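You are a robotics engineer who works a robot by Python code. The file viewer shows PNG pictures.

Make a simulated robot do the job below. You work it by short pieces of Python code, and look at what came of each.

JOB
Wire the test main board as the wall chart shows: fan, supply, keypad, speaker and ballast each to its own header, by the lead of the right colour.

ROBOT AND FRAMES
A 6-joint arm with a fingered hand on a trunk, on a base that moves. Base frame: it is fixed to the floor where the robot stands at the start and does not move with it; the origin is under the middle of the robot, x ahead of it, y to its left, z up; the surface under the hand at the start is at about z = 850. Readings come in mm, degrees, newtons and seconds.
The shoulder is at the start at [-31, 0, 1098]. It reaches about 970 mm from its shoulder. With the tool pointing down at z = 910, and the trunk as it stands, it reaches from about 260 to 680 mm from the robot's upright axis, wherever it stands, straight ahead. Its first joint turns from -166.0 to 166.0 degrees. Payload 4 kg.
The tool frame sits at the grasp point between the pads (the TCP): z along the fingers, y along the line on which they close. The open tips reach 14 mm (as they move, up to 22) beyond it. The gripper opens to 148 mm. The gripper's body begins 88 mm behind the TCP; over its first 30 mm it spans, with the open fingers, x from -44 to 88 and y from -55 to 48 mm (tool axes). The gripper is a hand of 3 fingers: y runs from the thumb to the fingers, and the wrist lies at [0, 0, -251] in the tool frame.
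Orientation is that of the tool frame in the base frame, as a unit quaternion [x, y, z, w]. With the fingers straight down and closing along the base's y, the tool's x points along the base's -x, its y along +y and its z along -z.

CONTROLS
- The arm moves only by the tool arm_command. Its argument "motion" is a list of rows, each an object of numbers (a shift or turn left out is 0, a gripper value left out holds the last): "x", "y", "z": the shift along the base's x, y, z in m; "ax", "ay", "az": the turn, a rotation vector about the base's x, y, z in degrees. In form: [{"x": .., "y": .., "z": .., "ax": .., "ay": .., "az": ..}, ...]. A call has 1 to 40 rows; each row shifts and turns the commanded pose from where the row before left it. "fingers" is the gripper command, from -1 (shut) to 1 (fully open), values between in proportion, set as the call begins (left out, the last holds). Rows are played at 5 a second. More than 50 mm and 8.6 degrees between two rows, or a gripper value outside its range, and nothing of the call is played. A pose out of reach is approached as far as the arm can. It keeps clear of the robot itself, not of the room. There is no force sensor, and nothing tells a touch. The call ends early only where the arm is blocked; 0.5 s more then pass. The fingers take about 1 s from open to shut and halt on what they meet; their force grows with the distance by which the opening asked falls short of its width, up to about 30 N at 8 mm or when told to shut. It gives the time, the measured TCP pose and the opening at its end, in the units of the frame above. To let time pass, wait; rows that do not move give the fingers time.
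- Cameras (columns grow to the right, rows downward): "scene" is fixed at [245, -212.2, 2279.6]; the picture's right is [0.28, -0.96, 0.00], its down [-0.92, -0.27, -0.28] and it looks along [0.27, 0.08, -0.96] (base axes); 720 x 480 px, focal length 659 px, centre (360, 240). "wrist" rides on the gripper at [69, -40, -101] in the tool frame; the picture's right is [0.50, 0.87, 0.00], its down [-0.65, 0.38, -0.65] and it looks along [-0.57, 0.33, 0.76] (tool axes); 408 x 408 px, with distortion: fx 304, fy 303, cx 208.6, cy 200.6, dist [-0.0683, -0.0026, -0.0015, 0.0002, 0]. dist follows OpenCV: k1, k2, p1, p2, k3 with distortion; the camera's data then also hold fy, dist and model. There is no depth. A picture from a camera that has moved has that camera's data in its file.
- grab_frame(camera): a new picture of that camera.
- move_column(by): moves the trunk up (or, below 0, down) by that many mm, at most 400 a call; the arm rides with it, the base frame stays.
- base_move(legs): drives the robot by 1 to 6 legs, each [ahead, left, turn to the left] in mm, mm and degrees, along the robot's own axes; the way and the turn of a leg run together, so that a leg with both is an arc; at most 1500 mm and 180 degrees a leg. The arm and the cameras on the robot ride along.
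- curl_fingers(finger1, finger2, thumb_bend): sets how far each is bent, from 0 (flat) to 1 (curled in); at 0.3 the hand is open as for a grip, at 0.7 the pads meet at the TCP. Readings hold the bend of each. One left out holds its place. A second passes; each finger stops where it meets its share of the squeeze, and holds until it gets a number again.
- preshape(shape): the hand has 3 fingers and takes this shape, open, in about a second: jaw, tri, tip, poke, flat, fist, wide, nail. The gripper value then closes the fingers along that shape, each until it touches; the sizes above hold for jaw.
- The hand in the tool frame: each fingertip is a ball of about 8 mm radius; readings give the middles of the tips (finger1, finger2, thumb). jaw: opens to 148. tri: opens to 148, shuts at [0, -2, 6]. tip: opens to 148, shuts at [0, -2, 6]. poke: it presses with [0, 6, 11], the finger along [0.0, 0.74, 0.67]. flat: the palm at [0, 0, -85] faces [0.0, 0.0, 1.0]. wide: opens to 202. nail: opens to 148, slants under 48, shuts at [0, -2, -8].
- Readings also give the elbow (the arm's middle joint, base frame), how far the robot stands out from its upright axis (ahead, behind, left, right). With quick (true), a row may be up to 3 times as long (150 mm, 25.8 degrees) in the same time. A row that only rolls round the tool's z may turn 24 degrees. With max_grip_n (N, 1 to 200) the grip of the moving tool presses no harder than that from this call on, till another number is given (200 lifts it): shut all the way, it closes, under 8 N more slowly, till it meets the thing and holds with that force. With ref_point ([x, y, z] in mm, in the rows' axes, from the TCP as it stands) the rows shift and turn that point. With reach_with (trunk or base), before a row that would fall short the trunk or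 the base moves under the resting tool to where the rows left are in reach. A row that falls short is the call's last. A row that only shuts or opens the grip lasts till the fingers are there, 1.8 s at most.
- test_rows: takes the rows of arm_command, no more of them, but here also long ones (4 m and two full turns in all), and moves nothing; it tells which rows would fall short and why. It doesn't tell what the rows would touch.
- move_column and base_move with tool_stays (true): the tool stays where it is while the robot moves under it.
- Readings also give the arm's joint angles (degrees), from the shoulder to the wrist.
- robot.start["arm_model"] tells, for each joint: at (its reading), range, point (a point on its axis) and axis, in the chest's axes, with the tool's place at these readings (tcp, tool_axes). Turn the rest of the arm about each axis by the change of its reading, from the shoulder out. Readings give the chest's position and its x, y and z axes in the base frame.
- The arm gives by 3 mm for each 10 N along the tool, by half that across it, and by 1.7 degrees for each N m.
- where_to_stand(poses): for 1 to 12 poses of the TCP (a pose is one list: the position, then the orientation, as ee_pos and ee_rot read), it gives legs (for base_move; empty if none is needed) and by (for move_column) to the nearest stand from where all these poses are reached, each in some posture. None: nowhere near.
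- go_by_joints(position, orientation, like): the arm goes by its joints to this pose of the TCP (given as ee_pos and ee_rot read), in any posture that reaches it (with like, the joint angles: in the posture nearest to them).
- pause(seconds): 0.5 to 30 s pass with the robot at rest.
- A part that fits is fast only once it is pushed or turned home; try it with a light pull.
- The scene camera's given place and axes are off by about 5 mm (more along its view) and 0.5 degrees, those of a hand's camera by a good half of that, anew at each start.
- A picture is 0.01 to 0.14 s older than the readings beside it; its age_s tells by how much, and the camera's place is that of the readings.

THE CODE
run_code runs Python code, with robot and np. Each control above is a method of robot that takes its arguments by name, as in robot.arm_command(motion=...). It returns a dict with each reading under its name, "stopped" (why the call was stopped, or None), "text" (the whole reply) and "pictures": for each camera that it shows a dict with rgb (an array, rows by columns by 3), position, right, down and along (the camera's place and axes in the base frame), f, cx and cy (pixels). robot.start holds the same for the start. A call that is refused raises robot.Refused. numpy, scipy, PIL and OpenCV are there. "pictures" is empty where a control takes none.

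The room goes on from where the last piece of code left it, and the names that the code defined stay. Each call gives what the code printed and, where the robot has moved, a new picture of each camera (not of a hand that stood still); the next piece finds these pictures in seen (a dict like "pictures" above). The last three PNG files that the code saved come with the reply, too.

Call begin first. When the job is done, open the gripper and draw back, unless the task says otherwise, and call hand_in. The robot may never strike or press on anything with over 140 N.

Request:
begin()

```text
The code runs in /workdir/runs/start0.
t: 0.0
ee_pos: [259.1, -312.4, 1118.3]
ee_rot: [0.001, 1.0, 0.0, 0.0]
gripper_width: 147.9
shape: jaw
bend: [0.3, 0.3, 0.3]
fingertips: [[70.8, 40.8, 5.7], [-70.3, 41.4, 6.0], [0.6, -82.3, 5.8]]
joint angles: [52.1, 2.5, 0.0, 103.9, 7.5, 68.3, -144.5]
elbow: [59.8, -44.1, 1460.7]
trunk travel left (down, up): [-250.0, 67.0]
robot x, y, heading: [-1.8, 1.0, -0.1]
stands out: [341.0, 293.0, 357.0, 404.0]
chest position: [-61.1, 0.1, 1104.0]
chest axes: [[0.988, 0.0, -0.1542], [0.0, 1.0, 0.0], [0.1542, 0.0, 0.988]]
at 0 s; pictures: scene, wrist
```

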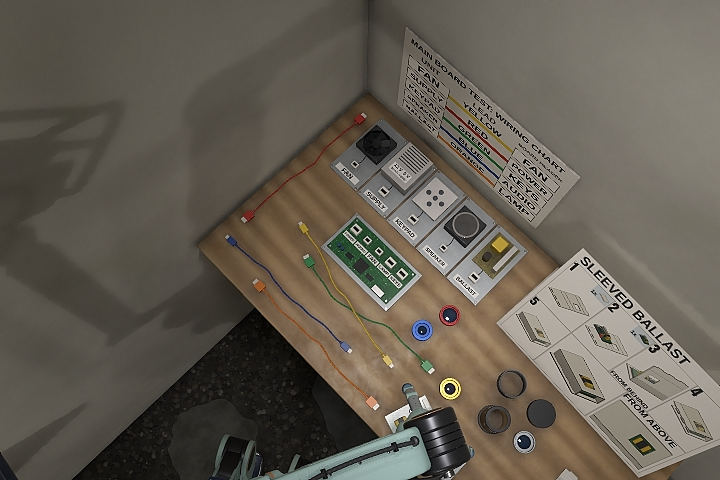

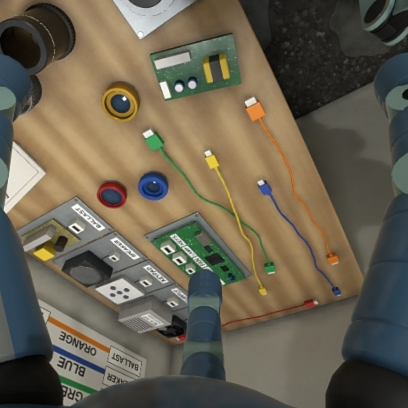

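```python
import numpy as np, cv2
from PIL import Image
print(robot.start.keys())
for k,v in robot.start.items():
    if k not in('pictures','text'): print(k,v)
for c,p in robot.start['pictures'].items():
    print(c,{k:v for k,v in p.items() if k!='rgb'})
im=robot.start['pictures']['scene']['rgb']
def crop(im,x0,y0,x1,y1,s,name):
    Image.fromarray(im[y0:y1,x0:x1]).resize((int((x1-x0)*s),int((y1-y0)*s)),Image.LANCZOS).save(name)
crop(im,380,10,600,240,4.5,'a.png')
crop(im,300,100,540,330,4.5,'b.png')
crop(im,190,90,480,430,3.3,'c.png')
```

```text
dict_keys(['stopped', 'text', 't', 'ee_pos', 'ee_rot', 'gripper_width', 'shape', 'bend', 'fingertips', 'joint angles', 'elbow', 'trunk travel left (down, up)', 'robot x, y, heading', 'stands out', 'chest position', 'chest axes', 'pictures', 'arm_model'])
stopped None
t 0.0
ee_pos [259.1, -312.4, 1118.3]
ee_rot [0.001, 1.0, 0.0, 0.0]
gripper_width 147.9
shape jaw
bend [0.3, 0.3, 0.3]
fingertips [[70.8, 40.8, 5.7], [-70.3, 41.4, 6.0], [0.6, -82.3, 5.8]]
joint angles [52.1, 2.5, 0.0, 103.9, 7.5, 68.3, -144.5]
elbow [59.8, -44.1, 1460.7]
trunk travel left (down, up) [-250.0, 67.0]
robot x, y, heading [-1.8, 1.0, -0.1]
stands out [341.0, 293.0, 357.0, 404.0]
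chest position [-61.1, 0.1, 1104.0]
chest axes [[0.988, 0.0, -0.1542], [0.0, 1.0, 0.0], [0.1542, 0.0, 0.988]]
arm_model {'at': [52.08, 2.48, 0.0, 103.87, 7.54, 68.32, -144.55], 'range': [[-164.0, 164.0], [-84.0, 118.0], [0.0, 0.0], [2.0, 147.0], [-164.0, 164.0], [-115.0, 115.0], [-172.0, 172.0]], 'point': [[30.0, 0.0, -167.5], [30.0, 0.0, 0.0], [33.0, -3.8, 112.2], [63.3, -42.8, 372.4], [135.1, -134.9, 377.7], [273.7, -312.8, 311.6], [284.5, -312.8, 242.4]], 'axis': [[0.0, 0.0, -1.0], [0.7888, 0.6146, 0.0], [0.0, 0.0, 0.0], [0.7888, 0.6146, 0.0], [0.5897, -0.7569, -0.2816], [0.8047, 0.5801, 0.1259], [0.1546, 0.0, -0.988]], 'slides': [False, False, False, False, False, False, False], 'tcp': [312.5, -312.8, 63.9], 'tool_axes': [[-0.988, -0.0002, -0.1546], [-0.0002, 1.0, -0.0001], [0.1546, 0.0, -0.988]]}
scene {'position': array([ 245. , -212.2, 2279.6]), 'right': array([ 0.2821, -0.9594,  0.    ]), 'down': array([-0.9213, -0.271 , -0.2788]), 'along': array([ 0.2675,  0.0787, -0.9603]), 'f': 659.4, 'cx': 360.0, 'cy': 240.0, 'age_s': 0.115}
wrist {'position': array([ 190.2, -352.4, 1219.7]), 'right': array([-0.4982,  0.867 , -0.0012]), 'down': array([0.6548, 0.3771, 0.655 ]), 'along': array([ 0.5683,  0.3256, -0.7556]), 'f': 304.0, 'cx': 208.6, 'cy': 200.6, 'fy': 303.0, 'dist': array([-0.0683, -0.0026, -0.0015,  0.0002,  0.    ]), 'model': 'radial', 'age_s': 0.047}
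at 0 s; pictures: a.png, b.png, c.png
```

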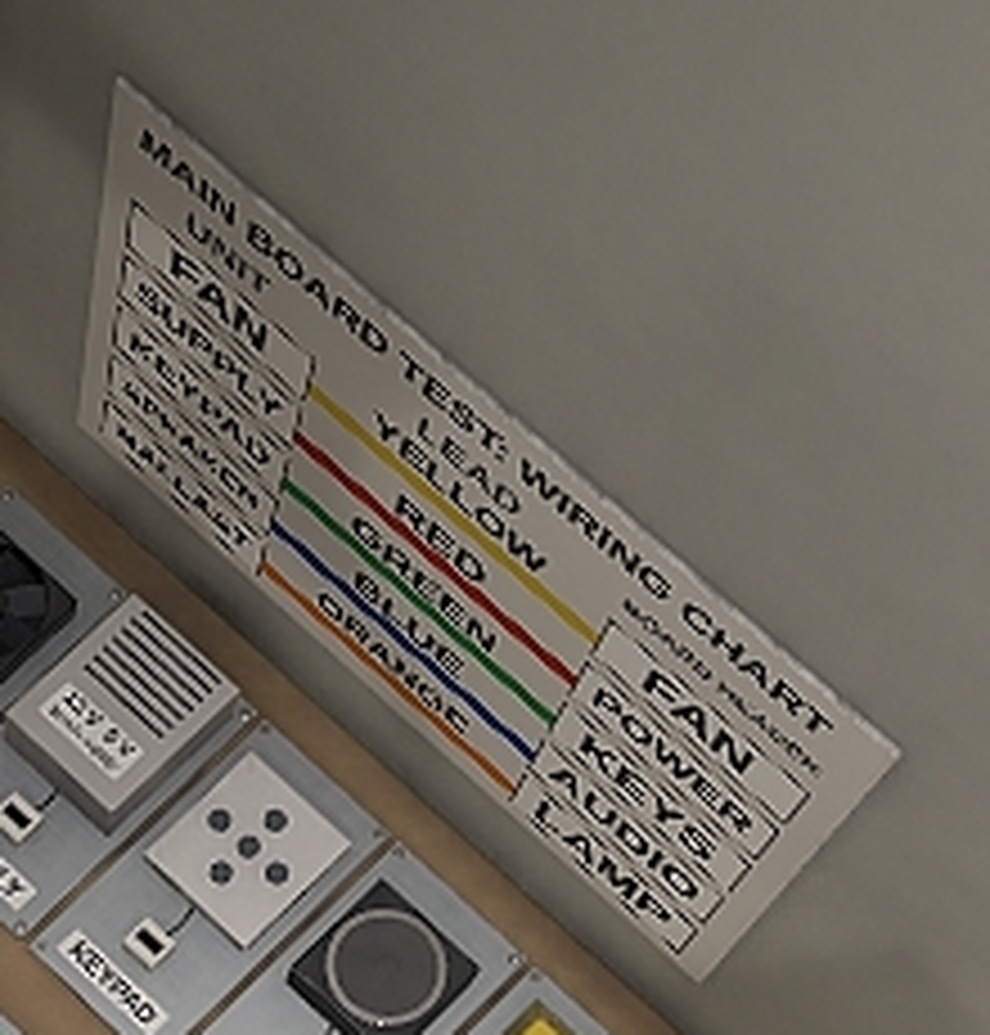

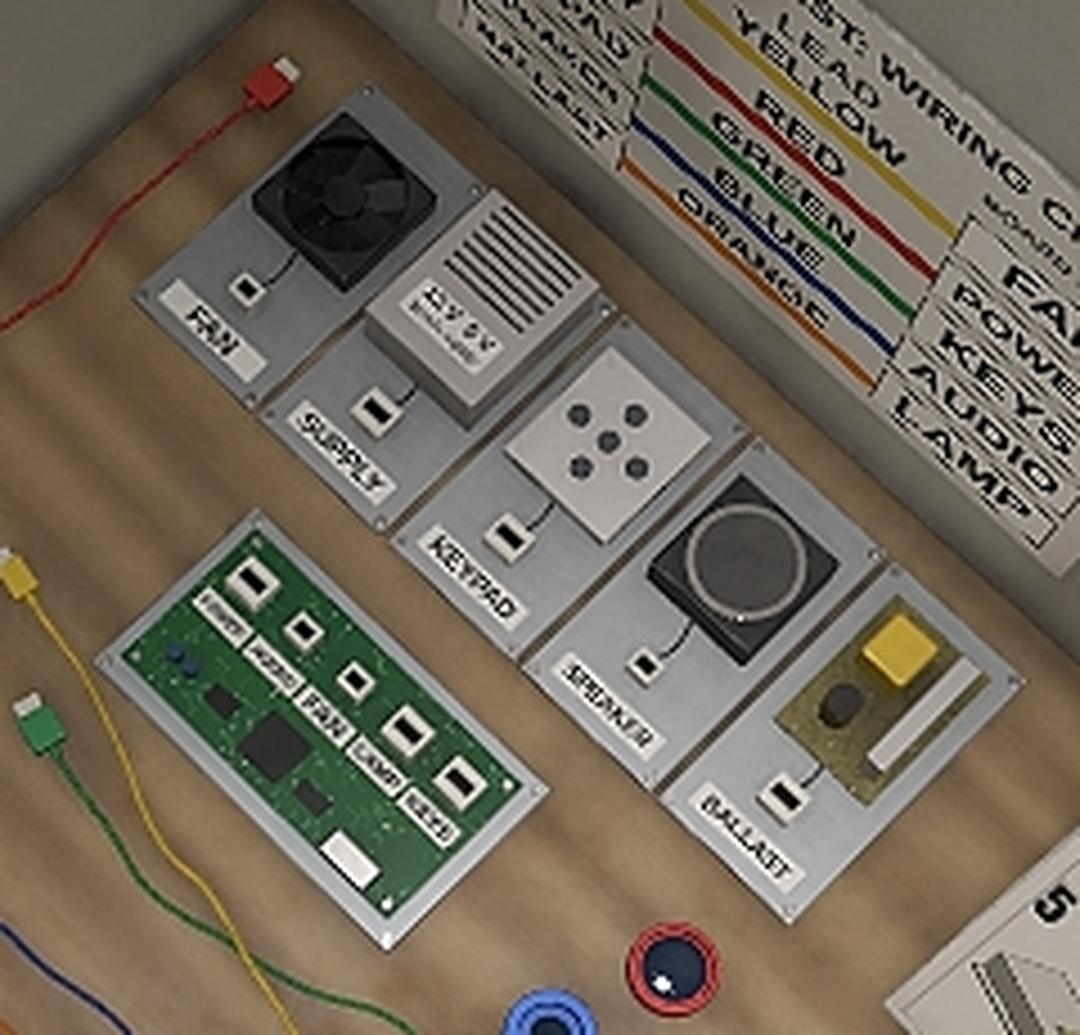

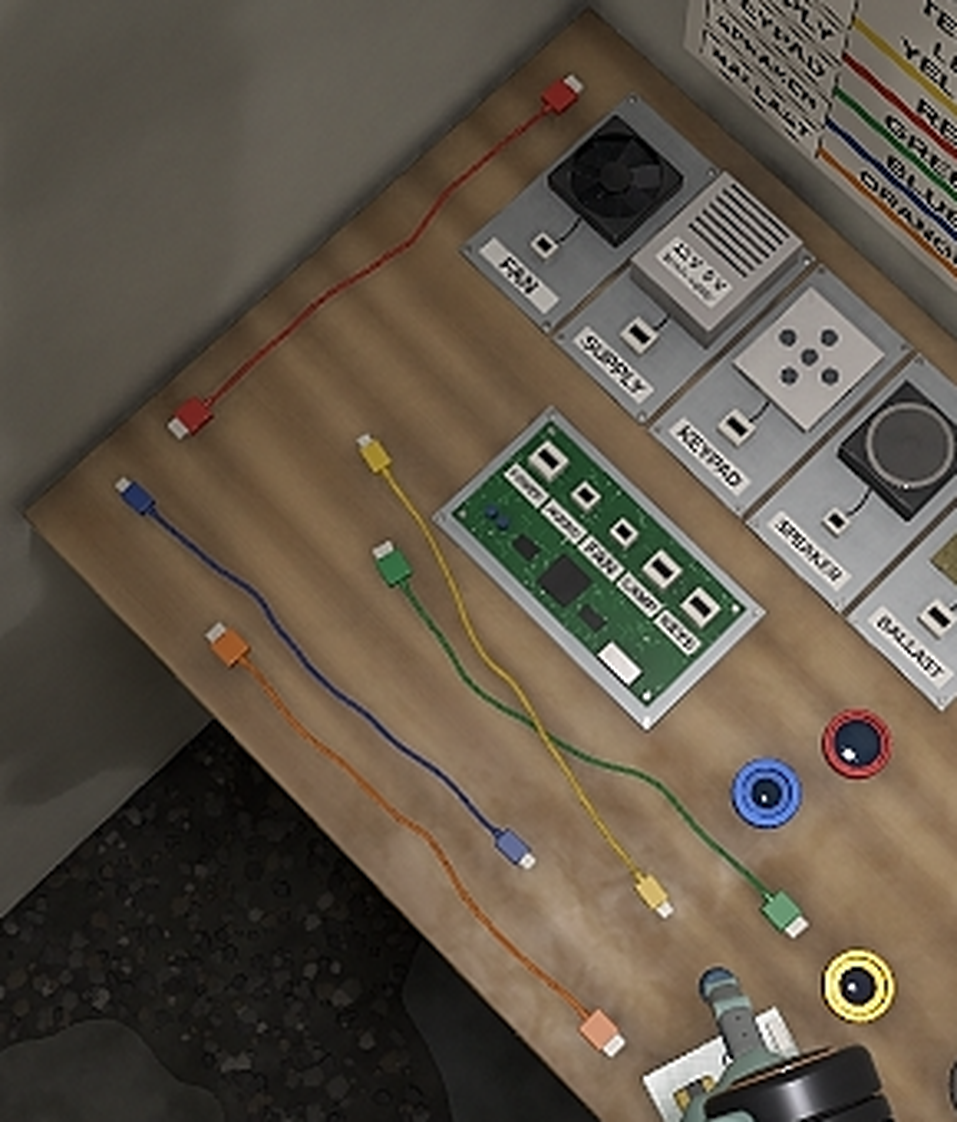

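```python
from scipy.spatial.transform import Rotation as Rot
np.set_printoptions(precision=1,suppress=True,linewidth=150)
def ray(p,u,v):
    fx=p['f'];fy=p.get('fy',fx)
    if 'dist' in p:
        K=np.array([[fx,0,p['cx']],[0,fy,p['cy']],[0,0,1.]])
        xy=cv2.undistortPoints(np.array([[[u,v]]],float),K,np.array(p['dist'],float))[0,0]
    else: xy=np.array([(u-p['cx'])/fx,(v-p['cy'])/fy])
    d=xy[0]*np.array(p['right'])+xy[1]*np.array(p['down'])+np.array(p['along'])
    return np.array(p['position'],float),d/np.linalg.norm(d)
def bp(p,u,v,z=850):
    o,d=ray(p,u,v); return o+d*(z-o[2])/d[2]
def proj(p,X):
    X=np.atleast_2d(np.array(X,float))-np.array(p['position'])
    x=X@np.array(p['right']);y=X@np.array(p['down']);z=X@np.array(p['along'])
    x=x/z;y=y/z
    if 'dist' in p:
        k1,k2,p1,p2,k3=p['dist'];r2=x*x+y*y;s=1+k1*r2+k2*r2*r2+k3*r2**3
        x,y=x*s+2*p1*x*y+p2*(r2+2*x*x), y*s+p1*(r2+2*y*y)+2*p2*x*y
    return np.stack([p['f']*x+p['cx'],p.get('fy',p['f'])*y+p['cy']],1).squeeze()
S0=robot.start['pictures']['scene'];W0=robot.start['pictures']['wrist']
def c3(x,y): return (190+x/3.3,90+y/3.3)
def b3(x,y): return (300+x/4.5,100+y/4.5)
for n,uv in dict(cornerback=c3(590,5),cornerfront=c3(25,513),frontedge=c3(600,1120),backedge=(560,267),
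   redA=c3(563,95),redB=c3(190,415),blueA=c3(135,497),blueB=c3(514,848),orA=c3(228,646),orB=c3(601,1032),yA=c3(373,454),yB=c3(652,893),gA=c3(391,565),gB=c3(783,912),
   lensR=c3(856,744),lensB=c3(766,793),lensY=c3(858,986)).items(): print(n,bp(S0,*uv))
for n,uv in dict(fan=b3(247,289),sup=b3(377,410),key=b3(508,537),spk=b3(645,665),bal=b3(786,796),POWER=b3(253,582),AUDIO=b3(303,630),FAN=b3(356,679),LAMP=b3(408,729),KEYS=b3(460,781)).items(): print(n,bp(S0,*uv,865))
Image.fromarray(W0['rgb']).resize((1224,1224),Image.LANCZOS).save('a.png')
```

```text
cornerback [1007.5  -10.   850. ]
cornerfront [527.8 252.3 850. ]
frontedge [ 255.9 -234.6  850. ]
backedge [ 708.9 -540.9  850. ]
redA [932.4 -11.5 850. ]
redB [626.1 167.4 850. ]
blueA [559.7 184.1 850. ]
blueB [ 404.2 -133.4  850. ]
orA [479.1  89.5 850. ]
orB [ 308.  -220.3  850. ]
yA [634.9  37.3 850. ]
yB [ 401.6 -227.7  850. ]
gA [563.3   1.6 850. ]
gB [ 413.8 -312.5  850. ]
lensR [ 533.6 -330.9  850. ]
lensB [ 485.4 -282.1  850. ]
lensY [ 382.1 -370.6  850. ]
fan [810.7 -33.5 865. ]
sup [ 765.9 -115.6  865. ]
key [ 719.2 -197.   865. ]
spk [ 674.1 -279.4  865. ]
bal [ 629.2 -361.9  865. ]
POWER [660.6 -81.1 865. ]
AUDIO [ 643.7 -112.   865. ]
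FAN [ 626.9 -144.1  865. ]
LAMP [ 609.6 -175.7  865. ]
KEYS [ 591.5 -207.2  865. ]
at 0 s; pictures: a.png
```

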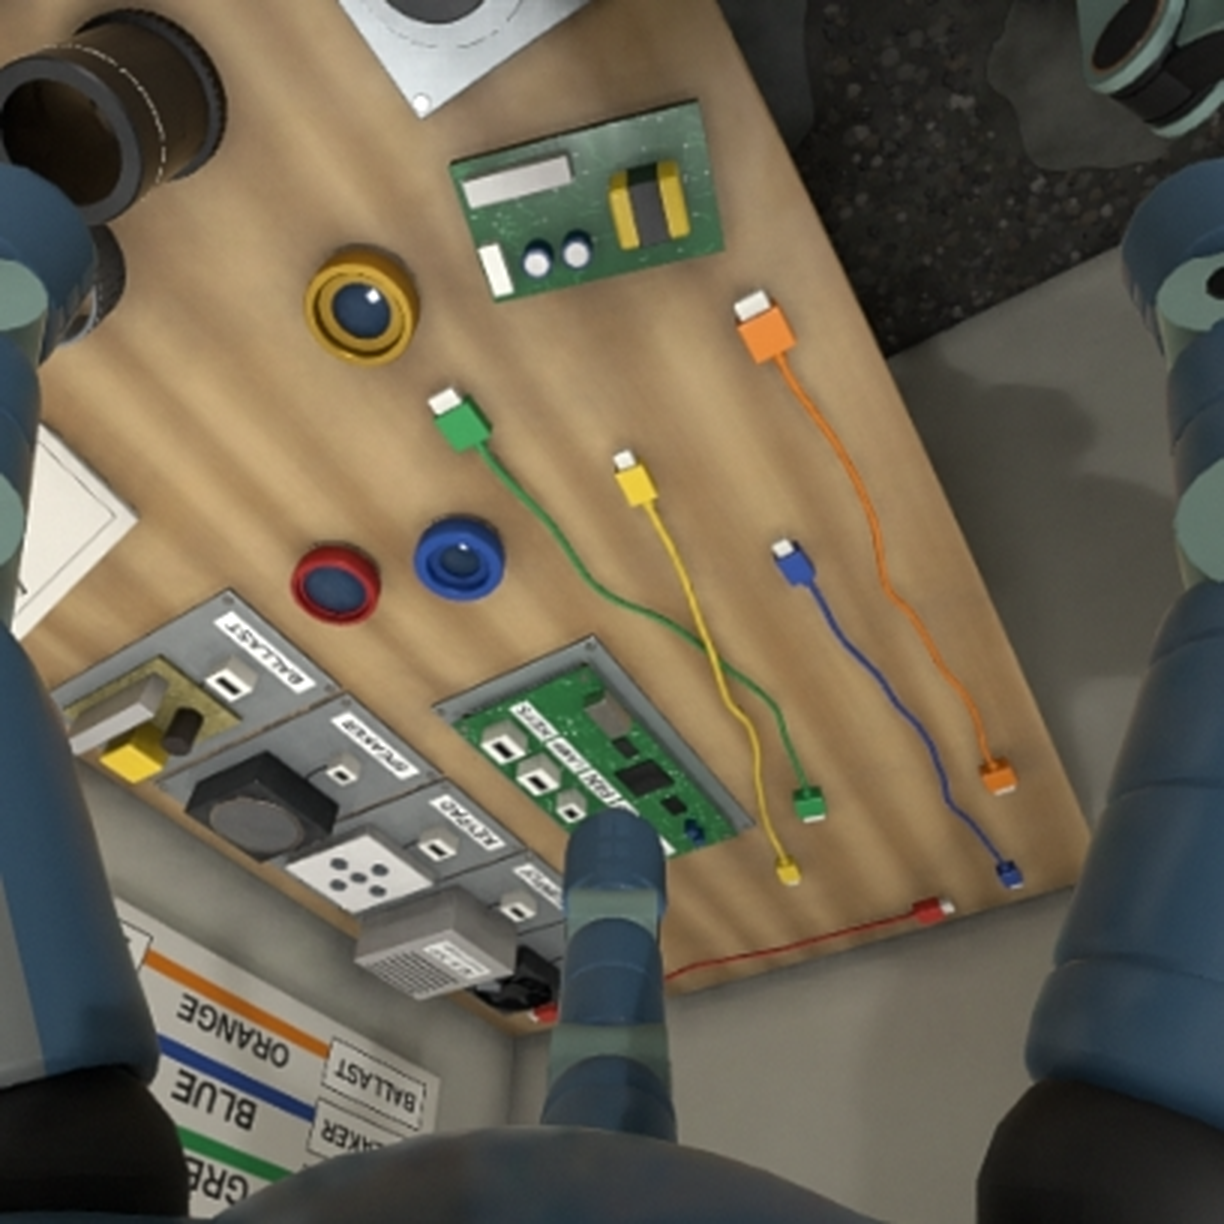

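```python
TH=np.radians(-29.0)
U=np.array([np.cos(TH),np.sin(TH),0]);V=np.array([-np.sin(TH),np.cos(TH),0]);Z=np.array([0,0,1.])
T=np.stack([U,V,Z],1)  # bench->base
def tb(p): return T.T@np.array(p,float)
def bt(p): return T@np.array(p,float)
print('wall/floor',tb(bp(S0,72,479,0)),tb(bp(S0,254,309,0)))
print('wall/floor wrist',tb(bp(W0,890/3,358/3,0)),tb(bp(W0,1120/3,248/3,0)))
for uv in [(369,91),(198,245),(372,429),(560,267)]: print('table',tb(bp(S0,*uv)))
for uv in [(1090,880),(660,995),(720,0),(515,1038)]: print('table w',tb(bp(W0,uv[0]/3,uv[1]/3)))
# corner line of walls
for uv in [(369,0),(368,60),(368,88)]:
    o,d=ray(S0,*uv); o=tb(o);d=tb(d); print('corner',[ (uu,(o+d*(uu-o[0])/d[0]).round(0)) for uu in (885,900,920)])
crop(S0['rgb'],180,360,520,480,3.5,'a.png')
crop(S0['rgb'],300,0,440,160,6,'b.png')
```

```text
wall/floor [-455.1  486.2    0. ] [342.  485.8   0. ]
wall/floor wrist [315.2 484.9   0. ] [-17.2 489.9   0. ]
table [887.4 480.3 850. ]
table [340.6 476.7 850. ]
table [338.4 -80.9 850. ]
table [ 882.3 -129.3  850. ]
table w [346.9 479.3 850. ]
table w [714.8 466.9 850. ]
table w [ 331.6 -162.7  850. ]
table w [878.2 475.5 850. ]
corner [(885, array([ 885.,  484., 1198.])), (900, array([ 900.,  499., 1170.])), (920, array([ 920.,  518., 1132.]))]
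corner [(885, array([885., 484., 987.])), (900, array([900., 498., 953.])), (920, array([920., 518., 908.]))]
corner [(885, array([885., 482., 866.])), (900, array([900., 496., 829.])), (920, array([920., 515., 779.]))]
at 0 s; pictures: a.png, b.png
```

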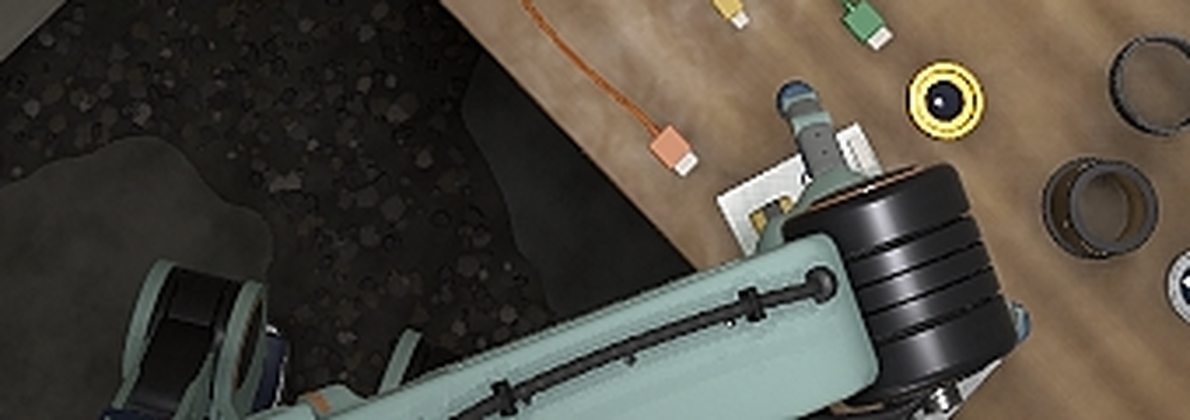

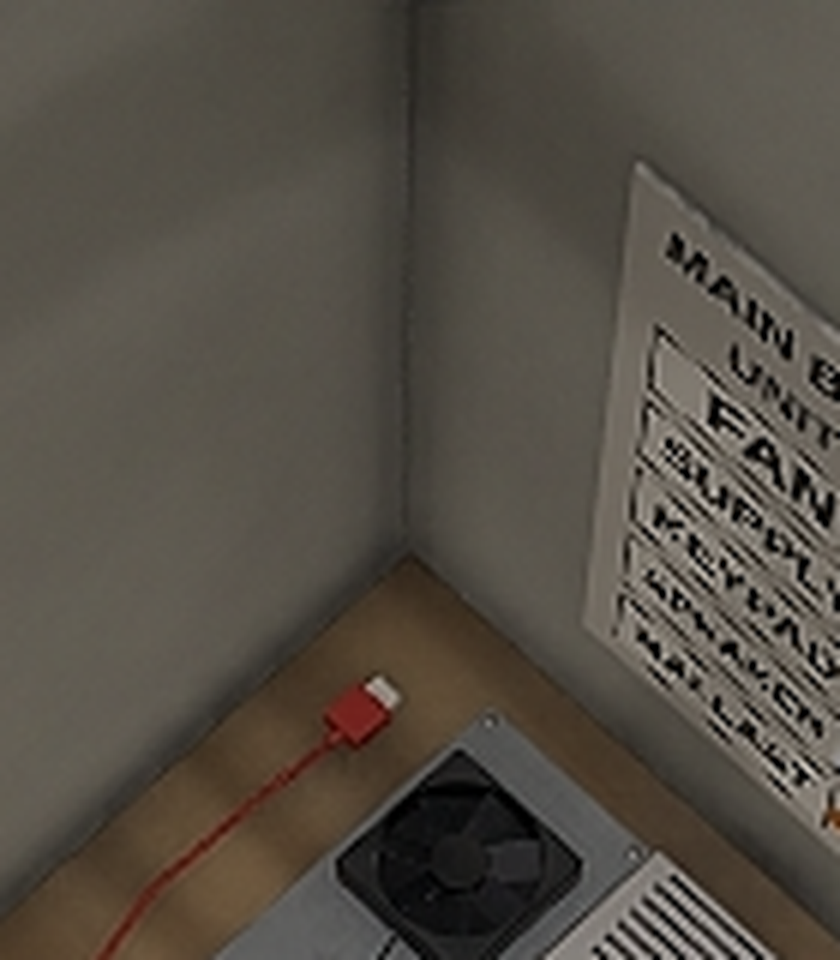

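```python
st=dict(robot.start)
LOG=[]
def upd(r):
    global st
    st=r
    if r.get('stopped'): print('STOPPED:',r['stopped'], '|', r['text'][:400])
    return r
def pose():
    return tb(st['ee_pos']), T.T@Rot.from_quat(st['ee_rot']).as_matrix()
def rows_between(p0,R0,p1,R1,step=40,astep=7.5):
    dp=bt(np.array(p1,float)-p0); rv=T@Rot.from_matrix(R1@R0.T).as_rotvec(degrees=True)
    n=max(1,int(np.ceil(max(np.linalg.norm(dp)/step,np.linalg.norm(rv)/astep))))
    return [dict(x=dp[0]/n/1e3,y=dp[1]/n/1e3,z=dp[2]/n/1e3,ax=rv[0]/n,ay=rv[1]/n,az=rv[2]/n) for i in range(n)]
def Rz(a): return Rot.from_euler('z',a,degrees=True).as_matrix()
def Ry(a): return Rot.from_euler('y',a,degrees=True).as_matrix()
def Rx(a): return Rot.from_euler('x',a,degrees=True).as_matrix()
RD=np.diag([-1.,1,-1])
def quat(R): return Rot.from_matrix(T@R).as_quat().tolist()
def show():
    p,R=pose(); print('pos',p,'x',R[:,0].round(3).tolist(),'y',R[:,1].round(3).tolist(),'z',R[:,2].round(3).tolist(),'w',st['gripper_width'],'bend',st['bend']);print('  q',st['joint angles'],'out',st['stands out'],'elbow',tb(st['elbow']))
def test(p1,R1):
    p0,R0=pose(); r=robot.test_rows(motion=rows_between(p0,R0,p1,R1)); print(r['text']); return r
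def go(p1,R1=None,step=40,astep=7.5,**kw):
    p0,R0=pose()
    if R1 is None: R1=R0
    rows=rows_between(p0,R0,p1,R1,step,astep)
    for i in range(0,len(rows),40):
        r=upd(robot.arm_command(motion=rows[i:i+40],**kw))
        if r.get('stopped'): break
    p,R=pose()
    return r
show()
p,R=pose()
test([450,100,1120],R)
r=robot.where_to_stand(poses=[list(bt([725,364,900]))+quat(Ry(-45)@RD),list(bt([617,105,900]))+quat(Ry(-45)@RD),list(bt([725,-11,900]))+quat(Ry(-45)@RD),list(bt([466,450,860]))+quat(RD)])
print(r['text'])
```

```text
pos [ 378.1 -147.6 1118.3] x [-0.876, -0.483, 0.0] y [-0.483, 0.876, 0.0] z [0.0, 0.0, -1.0] w 147.9 bend [0.3, 0.3, 0.3]
  q [52.1, 2.5, 0.0, 103.9, 7.5, 68.3, -144.5] out [341.0, 293.0, 357.0, 404.0] elbow [  73.7   -9.6 1460.7]
every row is in reach
fingertips at the last pose, as now bent (base frame): [[370.0, -90.0, 1113.0], [512.0, -90.0, 1113.0], [441.0, -213.0, 1113.0]]
legs: [[150.0, 0.0, 0.0]]
by: 0.0
at 0 s; pictures: scene, wrist
```

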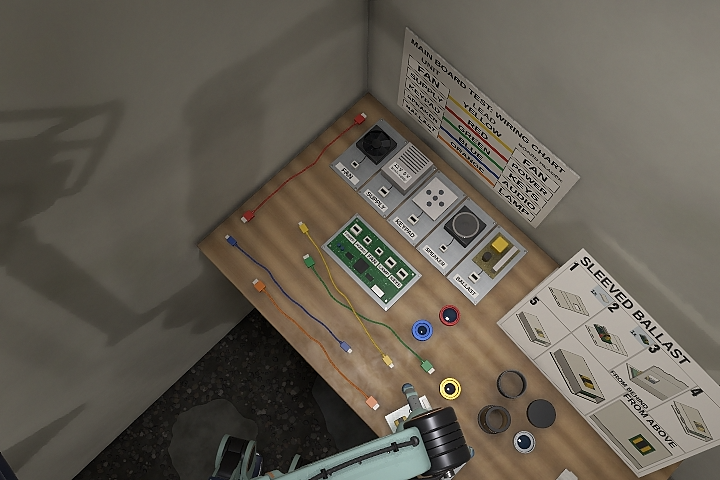

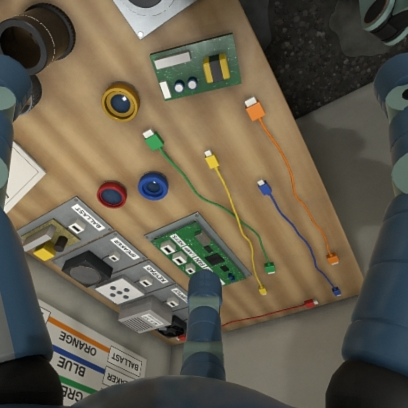

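```python
R1=Ry(-100)@RD
test([450,0,1250],Ry(-30)@RD)
go([450,0,1250],Ry(-30)@RD);show()
test([560,80,1600],R1)
```

```text
every row is in reach
fingertips at the last pose, as now bent (base frame): [[361.0, -155.0, 1209.0], [469.0, -214.0, 1280.0], [356.0, -292.0, 1245.0]]
pos [ 449.1    1.  1250.8] x [-0.866, -0.005, -0.499] y [-0.003, 1.0, -0.004] z [0.499, -0.001, -0.866] w 147.9 bend [0.3, 0.3, 0.3]
  q [31.4, -13.0, 0.0, 102.6, 6.2, 53.0, -93.5] out [481.0, 293.0, 357.0, 302.0] elbow [ -24.6   15.7 1471.8]
would fall short: row 1, 2, 3, 4, 5, 6, 7, 8, 9, 10 (row 1: the arm would meet the robot's body; short by 35.0 mm and 6.0 degrees; another posture of the arm reaches the last pose; with reach_with the robot looks for a place from which the rows are in reach)
fingertips at the last pose, as now bent (base frame): [[563.0, -176.0, 1530.0], [542.0, -165.0, 1670.0], [493.0, -278.0, 1600.0]]
at 2 s; pictures: scene, wrist
```

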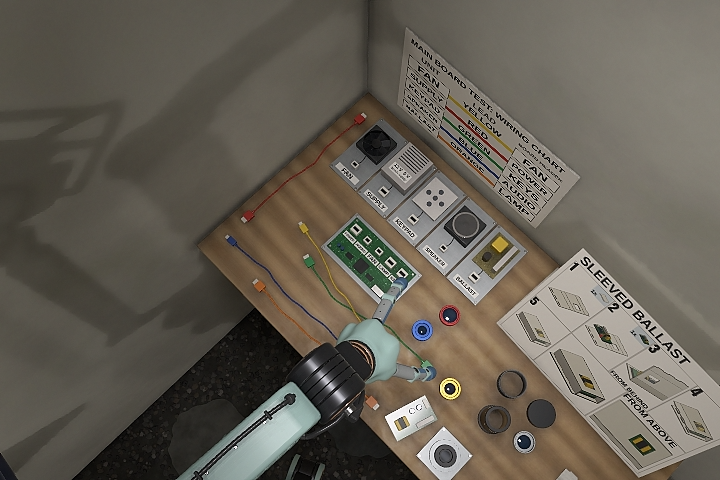

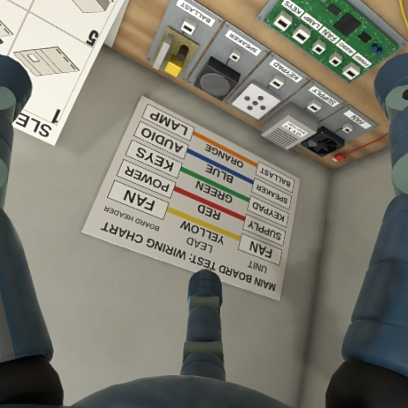

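```python
W1=seen['wrist']
Image.fromarray(W1['rgb']).rotate(180).resize((1224,1224),Image.LANCZOS).save('a.png')
test([700,80,1300],Ry(-90)@RD)
test([750,80,1450],Ry(-100)@RD)
```

```text
every row is in reach
fingertips at the last pose, as now bent (base frame): [[675.0, -238.0, 1228.0], [675.0, -238.0, 1370.0], [616.0, -345.0, 1299.0]]
every row is in reach
fingertips at the last pose, as now bent (base frame): [[729.0, -268.0, 1380.0], [708.0, -257.0, 1520.0], [659.0, -370.0, 1450.0]]
at 2 s; pictures: scene, wrist, a.png
```

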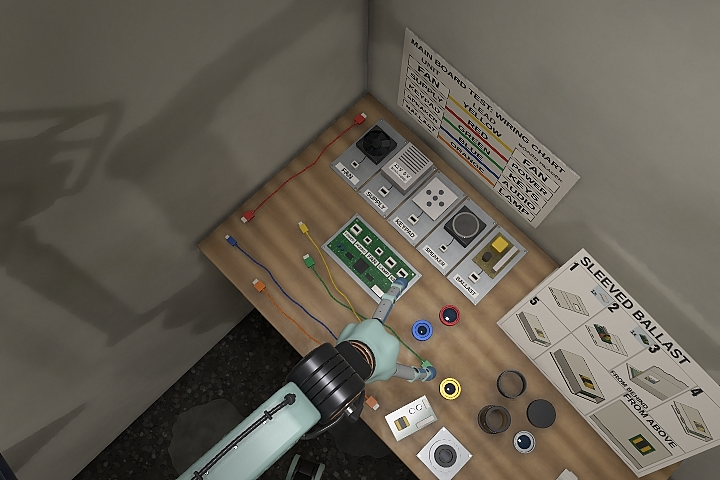

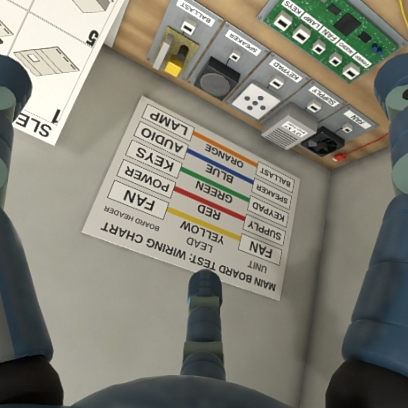

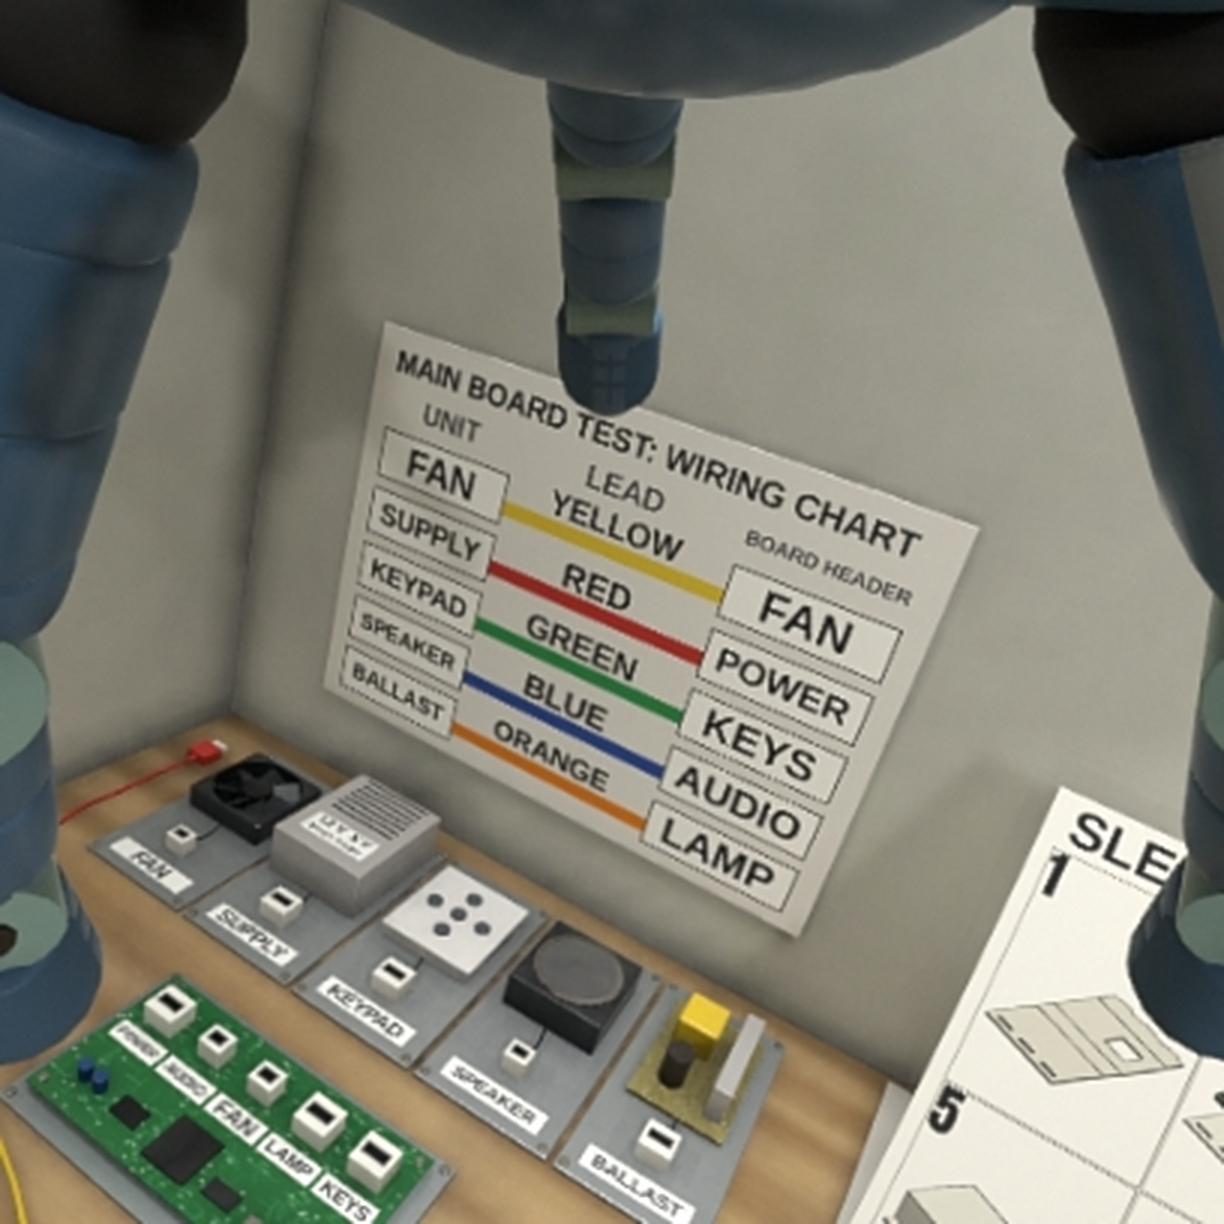

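```python
go([700,80,1300],Ry(-90)@RD);show()
test([680,80,1550],Ry(-102)@RD)
go([680,80,1550],Ry(-102)@RD);show()
def grab(c='wrist'):
    r=robot.grab_frame(camera=c); return r['pictures'][c]
HP={}
def handshot(name):
    p=grab('scene'); w=grab('wrist'); HP[name]=(p,w,dict(st)); print(name,st['gripper_width'],st['bend'],st['fingertips'])
handshot('jaw open')
for b in (0.5,0.6,0.65,0.7):
    upd(robot.curl_fingers(finger1=b,finger2=b,thumb_bend=b)); handshot('b%.2f'%b)
upd(robot.preshape(shape='nail')); handshot('nail')
for f in (-0.3,-0.6,-0.8,-1):
    upd(robot.arm_command(motion=[{}]*5,fingers=f)); handshot('nail%.1f'%f)
def tile(ims,n):
    h,w=ims[0].shape[:2]; m=(len(ims)+n-1)//n; o=np.zeros((m*h,n*w,3),np.uint8)
    for i,a in enumerate(ims): o[i//n*h:i//n*h+h,i%n*w:i%n*w+w]=a
    return o
def sub(im,c,hw,hh,s):
    M=np.array([[s,0,(hw-c[0])*s],[0,s,(hh-c[1])*s]],float)
    return cv2.warpAffine(im,M,(int(2*hw*s),int(2*hh*s)),flags=cv2.INTER_LANCZOS4)
p,R=pose(); c=proj(S0,bt(p-R[:,2]*60)); print(c)
Image.fromarray(tile([sub(v[0]['rgb'],c,100,100,2) for v in HP.values()],4)).save('a.png')
Image.fromarray(tile([v[1]['rgb'] for v in HP.values()],4)).save('b.png')
```

```text
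pos [ 699.3   78.1 1297.6] x [0.002, 0.002, -1.0] y [-0.005, 1.0, 0.002] z [1.0, 0.005, 0.002] w 147.9 bend [0.3, 0.3, 0.3]
  q [19.3, 11.9, 0.0, 99.6, -160.9, 31.0, 76.5] out [686.0, 293.0, 357.0, 356.0] elbow [ 133.3   29.4 1436.1]
every row is in reach
fingertips at the last pose, as now bent (base frame): [[672.0, -234.0, 1484.0], [646.0, -220.0, 1623.0], [599.0, -334.0, 1553.0]]
pos [ 682.6   81.  1554.1] x [0.205, 0.0, -0.979] y [0.003, 1.0, 0.001] z [0.979, -0.003, 0.205] w 147.9 bend [0.3, 0.3, 0.3]
  q [20.0, 6.1, 0.0, 73.5, -133.4, 13.5, 45.4] out [686.0, 293.0, 357.0, 346.0] elbow [  98.2   24.8 1451.5]
jaw open 147.9 [0.3, 0.3, 0.3] [[70.8, 40.8, 5.7], [-70.3, 41.4, 6.0], [0.6, -82.3, 5.8]]
b0.50 72.4 [0.47, 0.47, 0.43] [[42.9, 25.1, 8.7], [-43.4, 24.4, 6.9], [0.4, -50.0, 7.6]]
b0.60 31.2 [0.6, 0.6, 0.6] [[22.6, 12.8, 6.6], [-24.5, 14.5, 5.7], [0.8, -26.0, 5.9]]
b0.65 15.0 [0.65, 0.65, 0.65] [[15.2, 9.6, 5.8], [-14.7, 9.4, 6.4], [-1.1, -17.2, 6.1]]
b0.70 0.0 [0.69, 0.69, 0.7] [[7.2, 4.1, 5.8], [-7.8, 4.2, 5.7], [0.1, -9.0, 6.0]]
nail 142.7 [0.31, 0.31, 0.31] [[69.6, 40.3, 6.9], [-70.8, 40.6, 5.9], [-0.5, -81.0, 7.1]]
nail-0.3 51.3 [0.59, 0.59, 0.48] [[28.9, 16.8, -6.0], [-28.9, 17.2, -6.8], [0.3, -33.8, -5.0]]
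nail-0.6 29.5 [0.67, 0.67, 0.55] [[21.1, 11.3, -7.9], [-19.1, 10.8, -8.5], [-0.2, -22.7, -7.4]]
nail-0.8 14.3 [0.71, 0.71, 0.59] [[12.5, 8.1, -8.4], [-13.2, 7.5, -7.9], [0.1, -15.1, -8.1]]
nail-1.0 0.0 [0.75, 0.75, 0.84] [[6.3, 4.6, -9.0], [-5.5, 3.7, -8.9], [-0.4, -4.1, -8.7]]
[454.5 155.2]
at 20 s; pictures: scene, wrist, a.png, b.png
```

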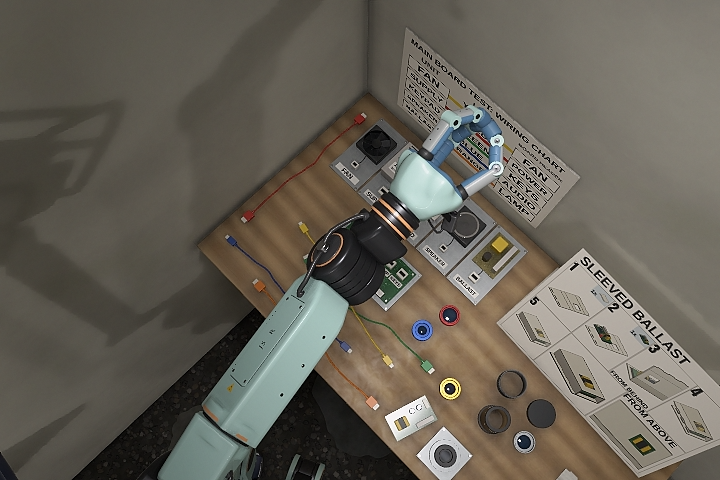

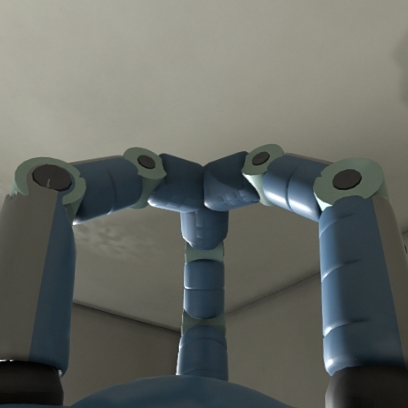

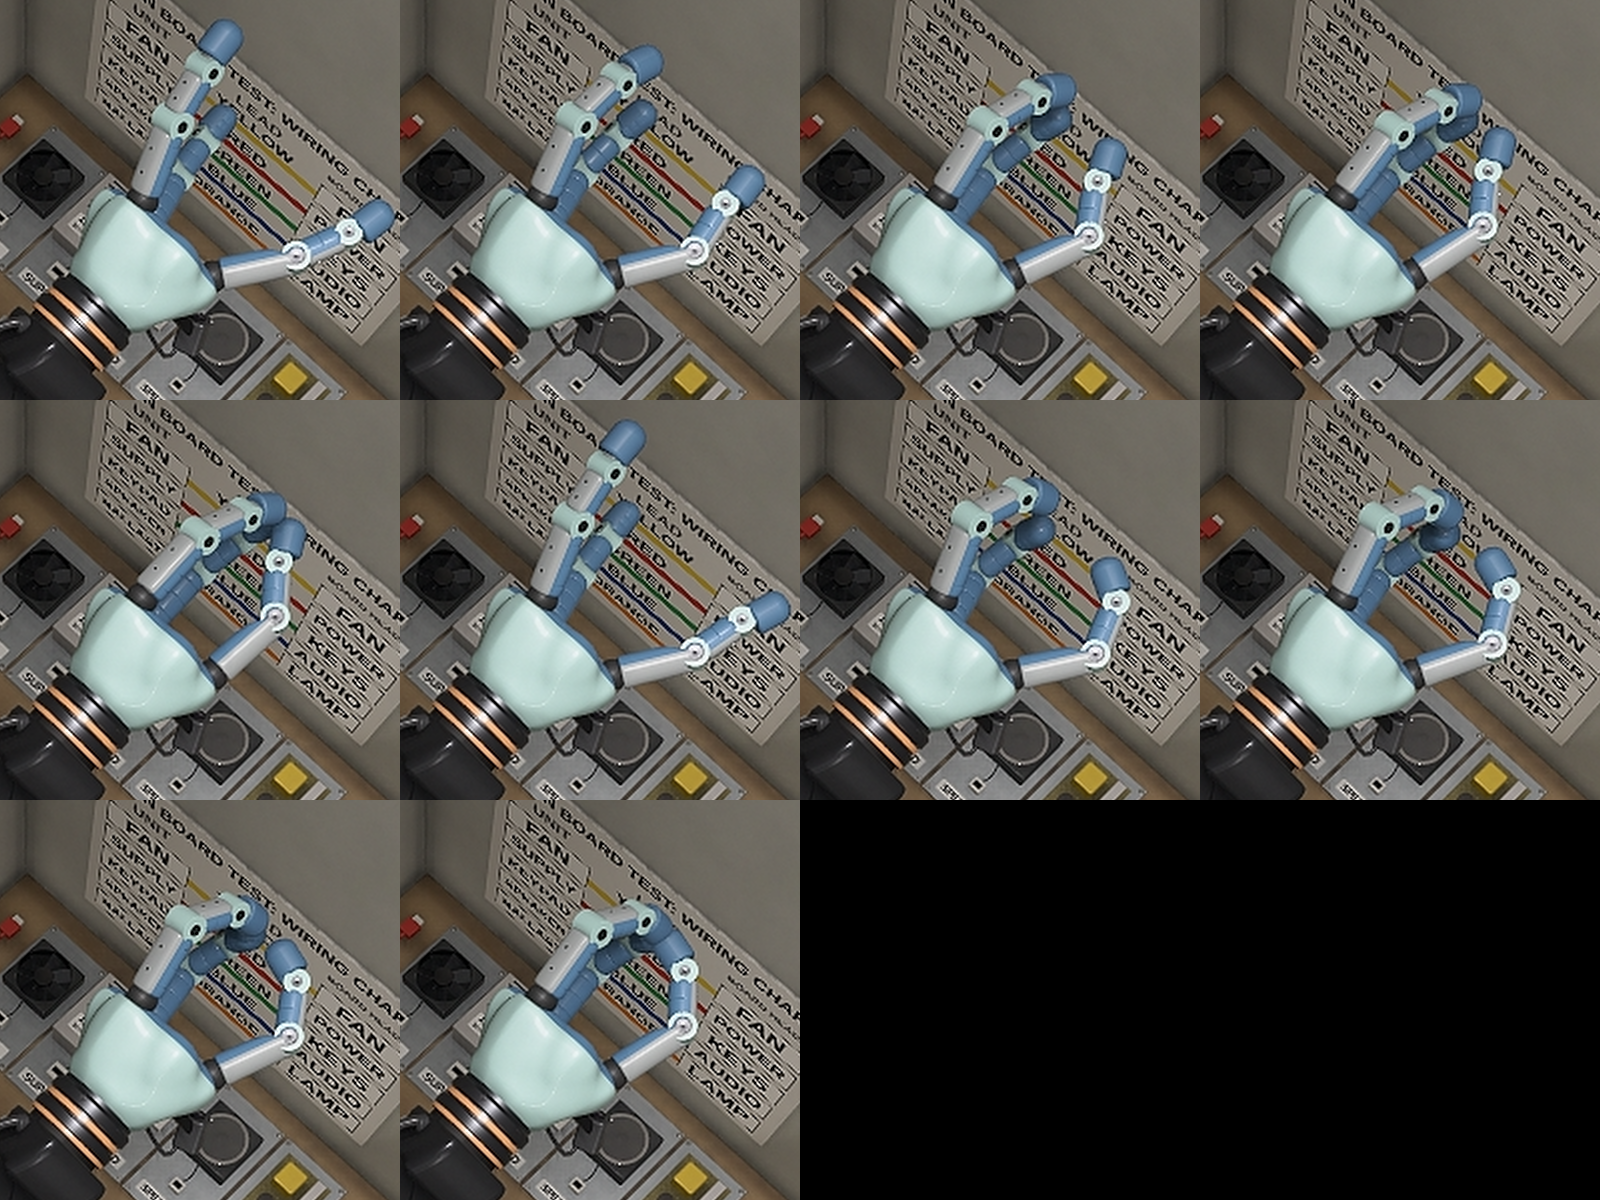

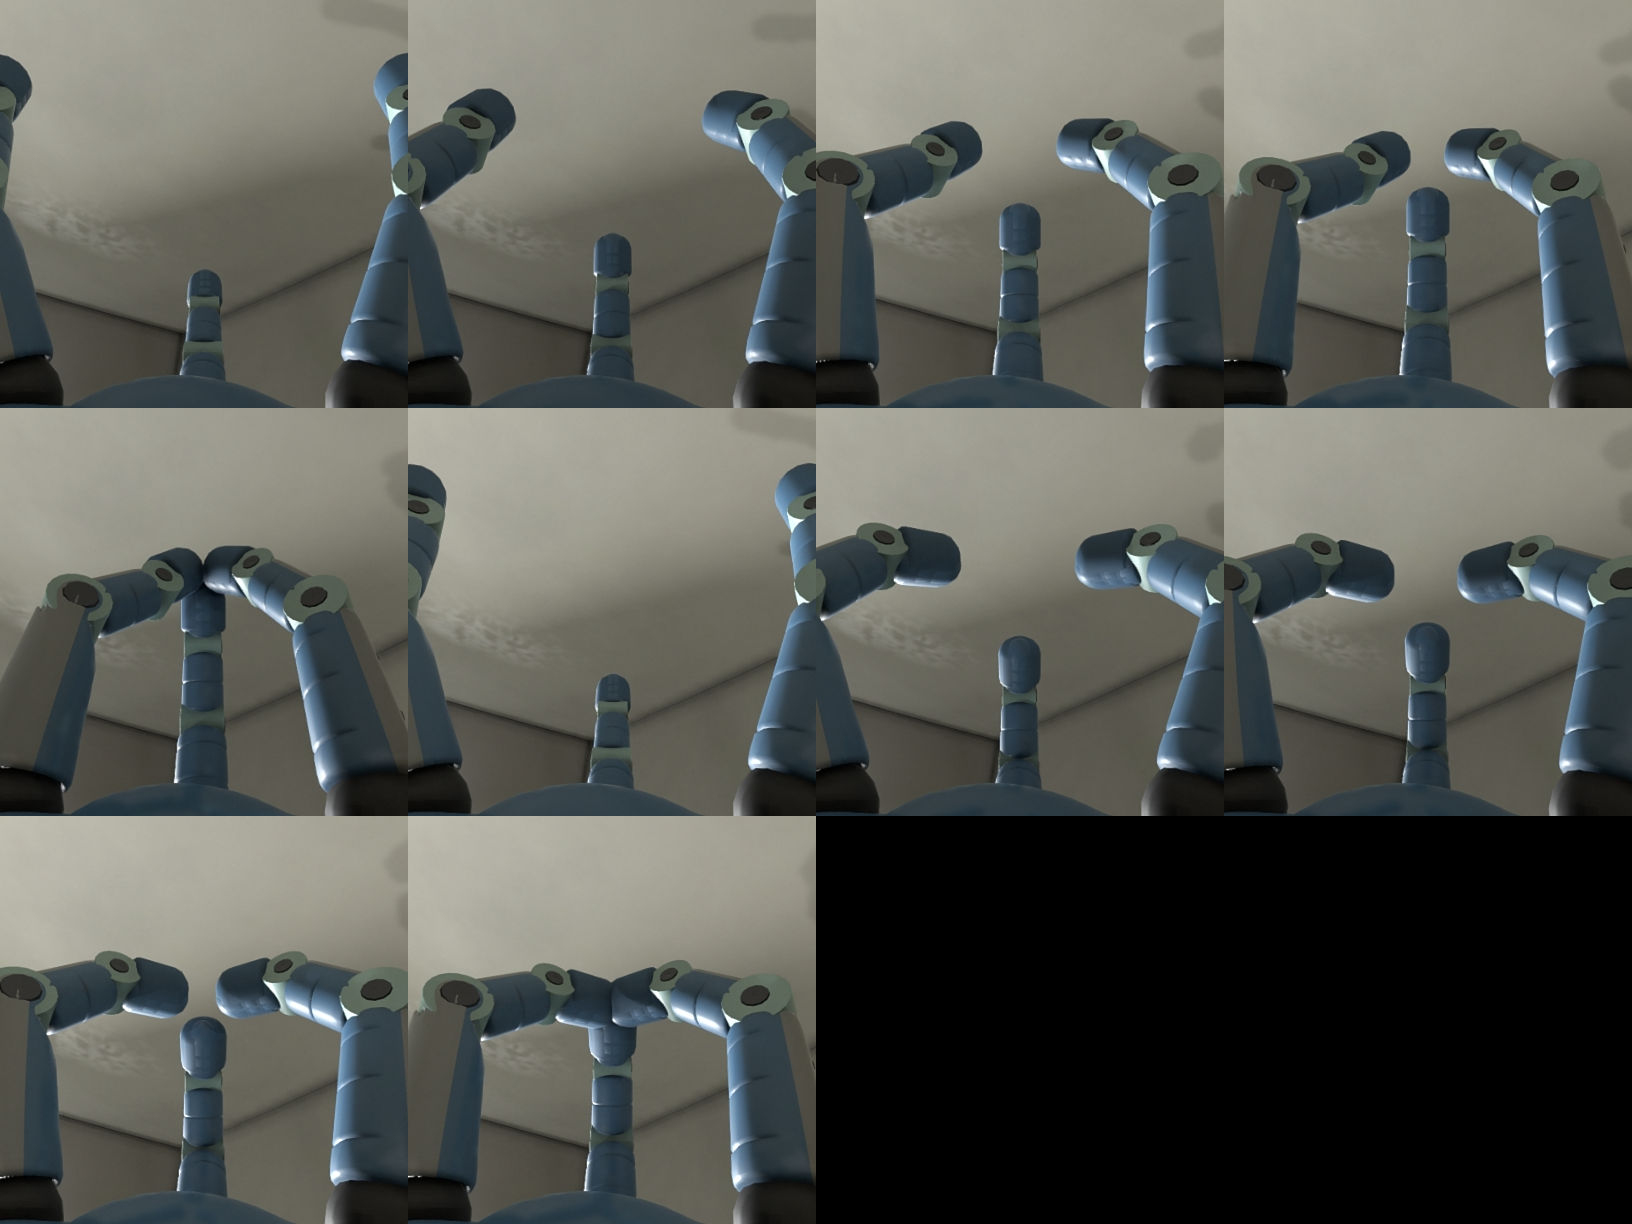

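```python
def totool(pic,s,u,v,xoff=-9):
    Rb=Rot.from_quat(s['ee_rot']).as_matrix();pb=np.array(s['ee_pos'])
    o,d=ray(pic,u,v); o=Rb.T@(o-pb); d=Rb.T@d
    return o+d*(xoff-o[0])/d[0]
def t2(x,y): return (c[0]+((x%400)-200)/2,c[1]+((y%400)-200)/2)
for n,pts in {'jaw open':[(218,275),(296,255),(349,232),(393,212)],'b0.60':[(1015,275),(1088,236),(1098,181),(1110,138)],'b0.65':[(1484,225),(1488,170),(1500,128)],'b0.70':[(275,614),(279,561),(290,518)],'nail-0.6':[(1493,643),(1506,589),(1485,549)]}.items():
    print(n,[totool(HP[n][0],HP[n][2],*t2(*q)).round(0).tolist() for q in pts])
keep=dict(HP);HP={}
for sh in ('tip','tri','jaw'):
    upd(robot.preshape(shape=sh))
    for f in (-0.6,-0.9):
        upd(robot.arm_command(motion=[{}]*5,fingers=f)); handshot(sh+'%.1f'%f)
for sh in ('poke','flat'):
    upd(robot.preshape(shape=sh)); handshot(sh)
upd(robot.preshape(shape='jaw'))
Image.fromarray(tile([sub(v[0]['rgb'],c,100,100,2) for v in HP.values()],4)).save('a.png')
Image.fromarray(tile([v[1]['rgb'] for v in HP.values()],4)).save('b.png')
```

```text
jaw open [[-9.0, -41.0, -87.0], [-9.0, -66.0, -48.0], [-9.0, -78.0, -17.0], [-9.0, -89.0, 9.0]]
b0.60 [[-9.0, -40.0, -89.0], [-9.0, -55.0, -43.0], [-9.0, -36.0, -14.0], [-9.0, -23.0, 10.0]]
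b0.65 [[-9.0, -48.0, -39.0], [-9.0, -27.0, -13.0], [-9.0, -15.0, 10.0]]
b0.70 [[-9.0, -40.0, -38.0], [-9.0, -19.0, -13.0], [-9.0, -6.0, 11.0]]
nail-0.6 [[-9.0, -60.0, -44.0], [-9.0, -43.0, -15.0], [-9.0, -17.0, -5.0]]
tip-0.6 30.9 [0.63, 0.62, 0.62] [[19.9, 11.9, 4.4], [-19.9, 10.8, 5.4], [0.5, -22.9, 5.9]]
tip-0.9 8.6 [0.68, 0.68, 0.68] [[9.1, 6.0, 5.7], [-9.9, 6.4, 5.5], [0.5, -11.7, 6.3]]
tri-0.6 28.9 [0.63, 0.62, 0.62] [[18.3, 11.0, 6.6], [-20.1, 11.1, 6.9], [0.3, -23.4, 5.6]]
tri-0.9 7.1 [0.68, 0.68, 0.68] [[8.6, 5.8, 6.4], [-9.1, 4.5, 5.3], [-1.0, -13.0, 6.5]]
jaw-0.6 29.2 [0.62, 0.62, 0.62] [[19.1, 10.8, 6.2], [-19.7, 10.9, 6.7], [-0.2, -23.1, 6.1]]
jaw-0.9 7.4 [0.68, 0.68, 0.68] [[9.9, 5.7, 6.0], [-9.6, 5.6, 6.2], [0.3, -10.6, 6.2]]
poke 0.1 [0.77, 0.78, 0.93] [[15.0, 8.1, -29.0], [-15.0, 8.0, -31.5], [-0.1, 2.8, 4.8]]
flat 142.0 [0.61, 0.61, 0.84] [[12.3, 12.8, 14.7], [-15.3, 7.0, 13.8], [-0.4, 32.9, -11.3]]
at 41 s; pictures: scene, wrist, a.png, b.png
```

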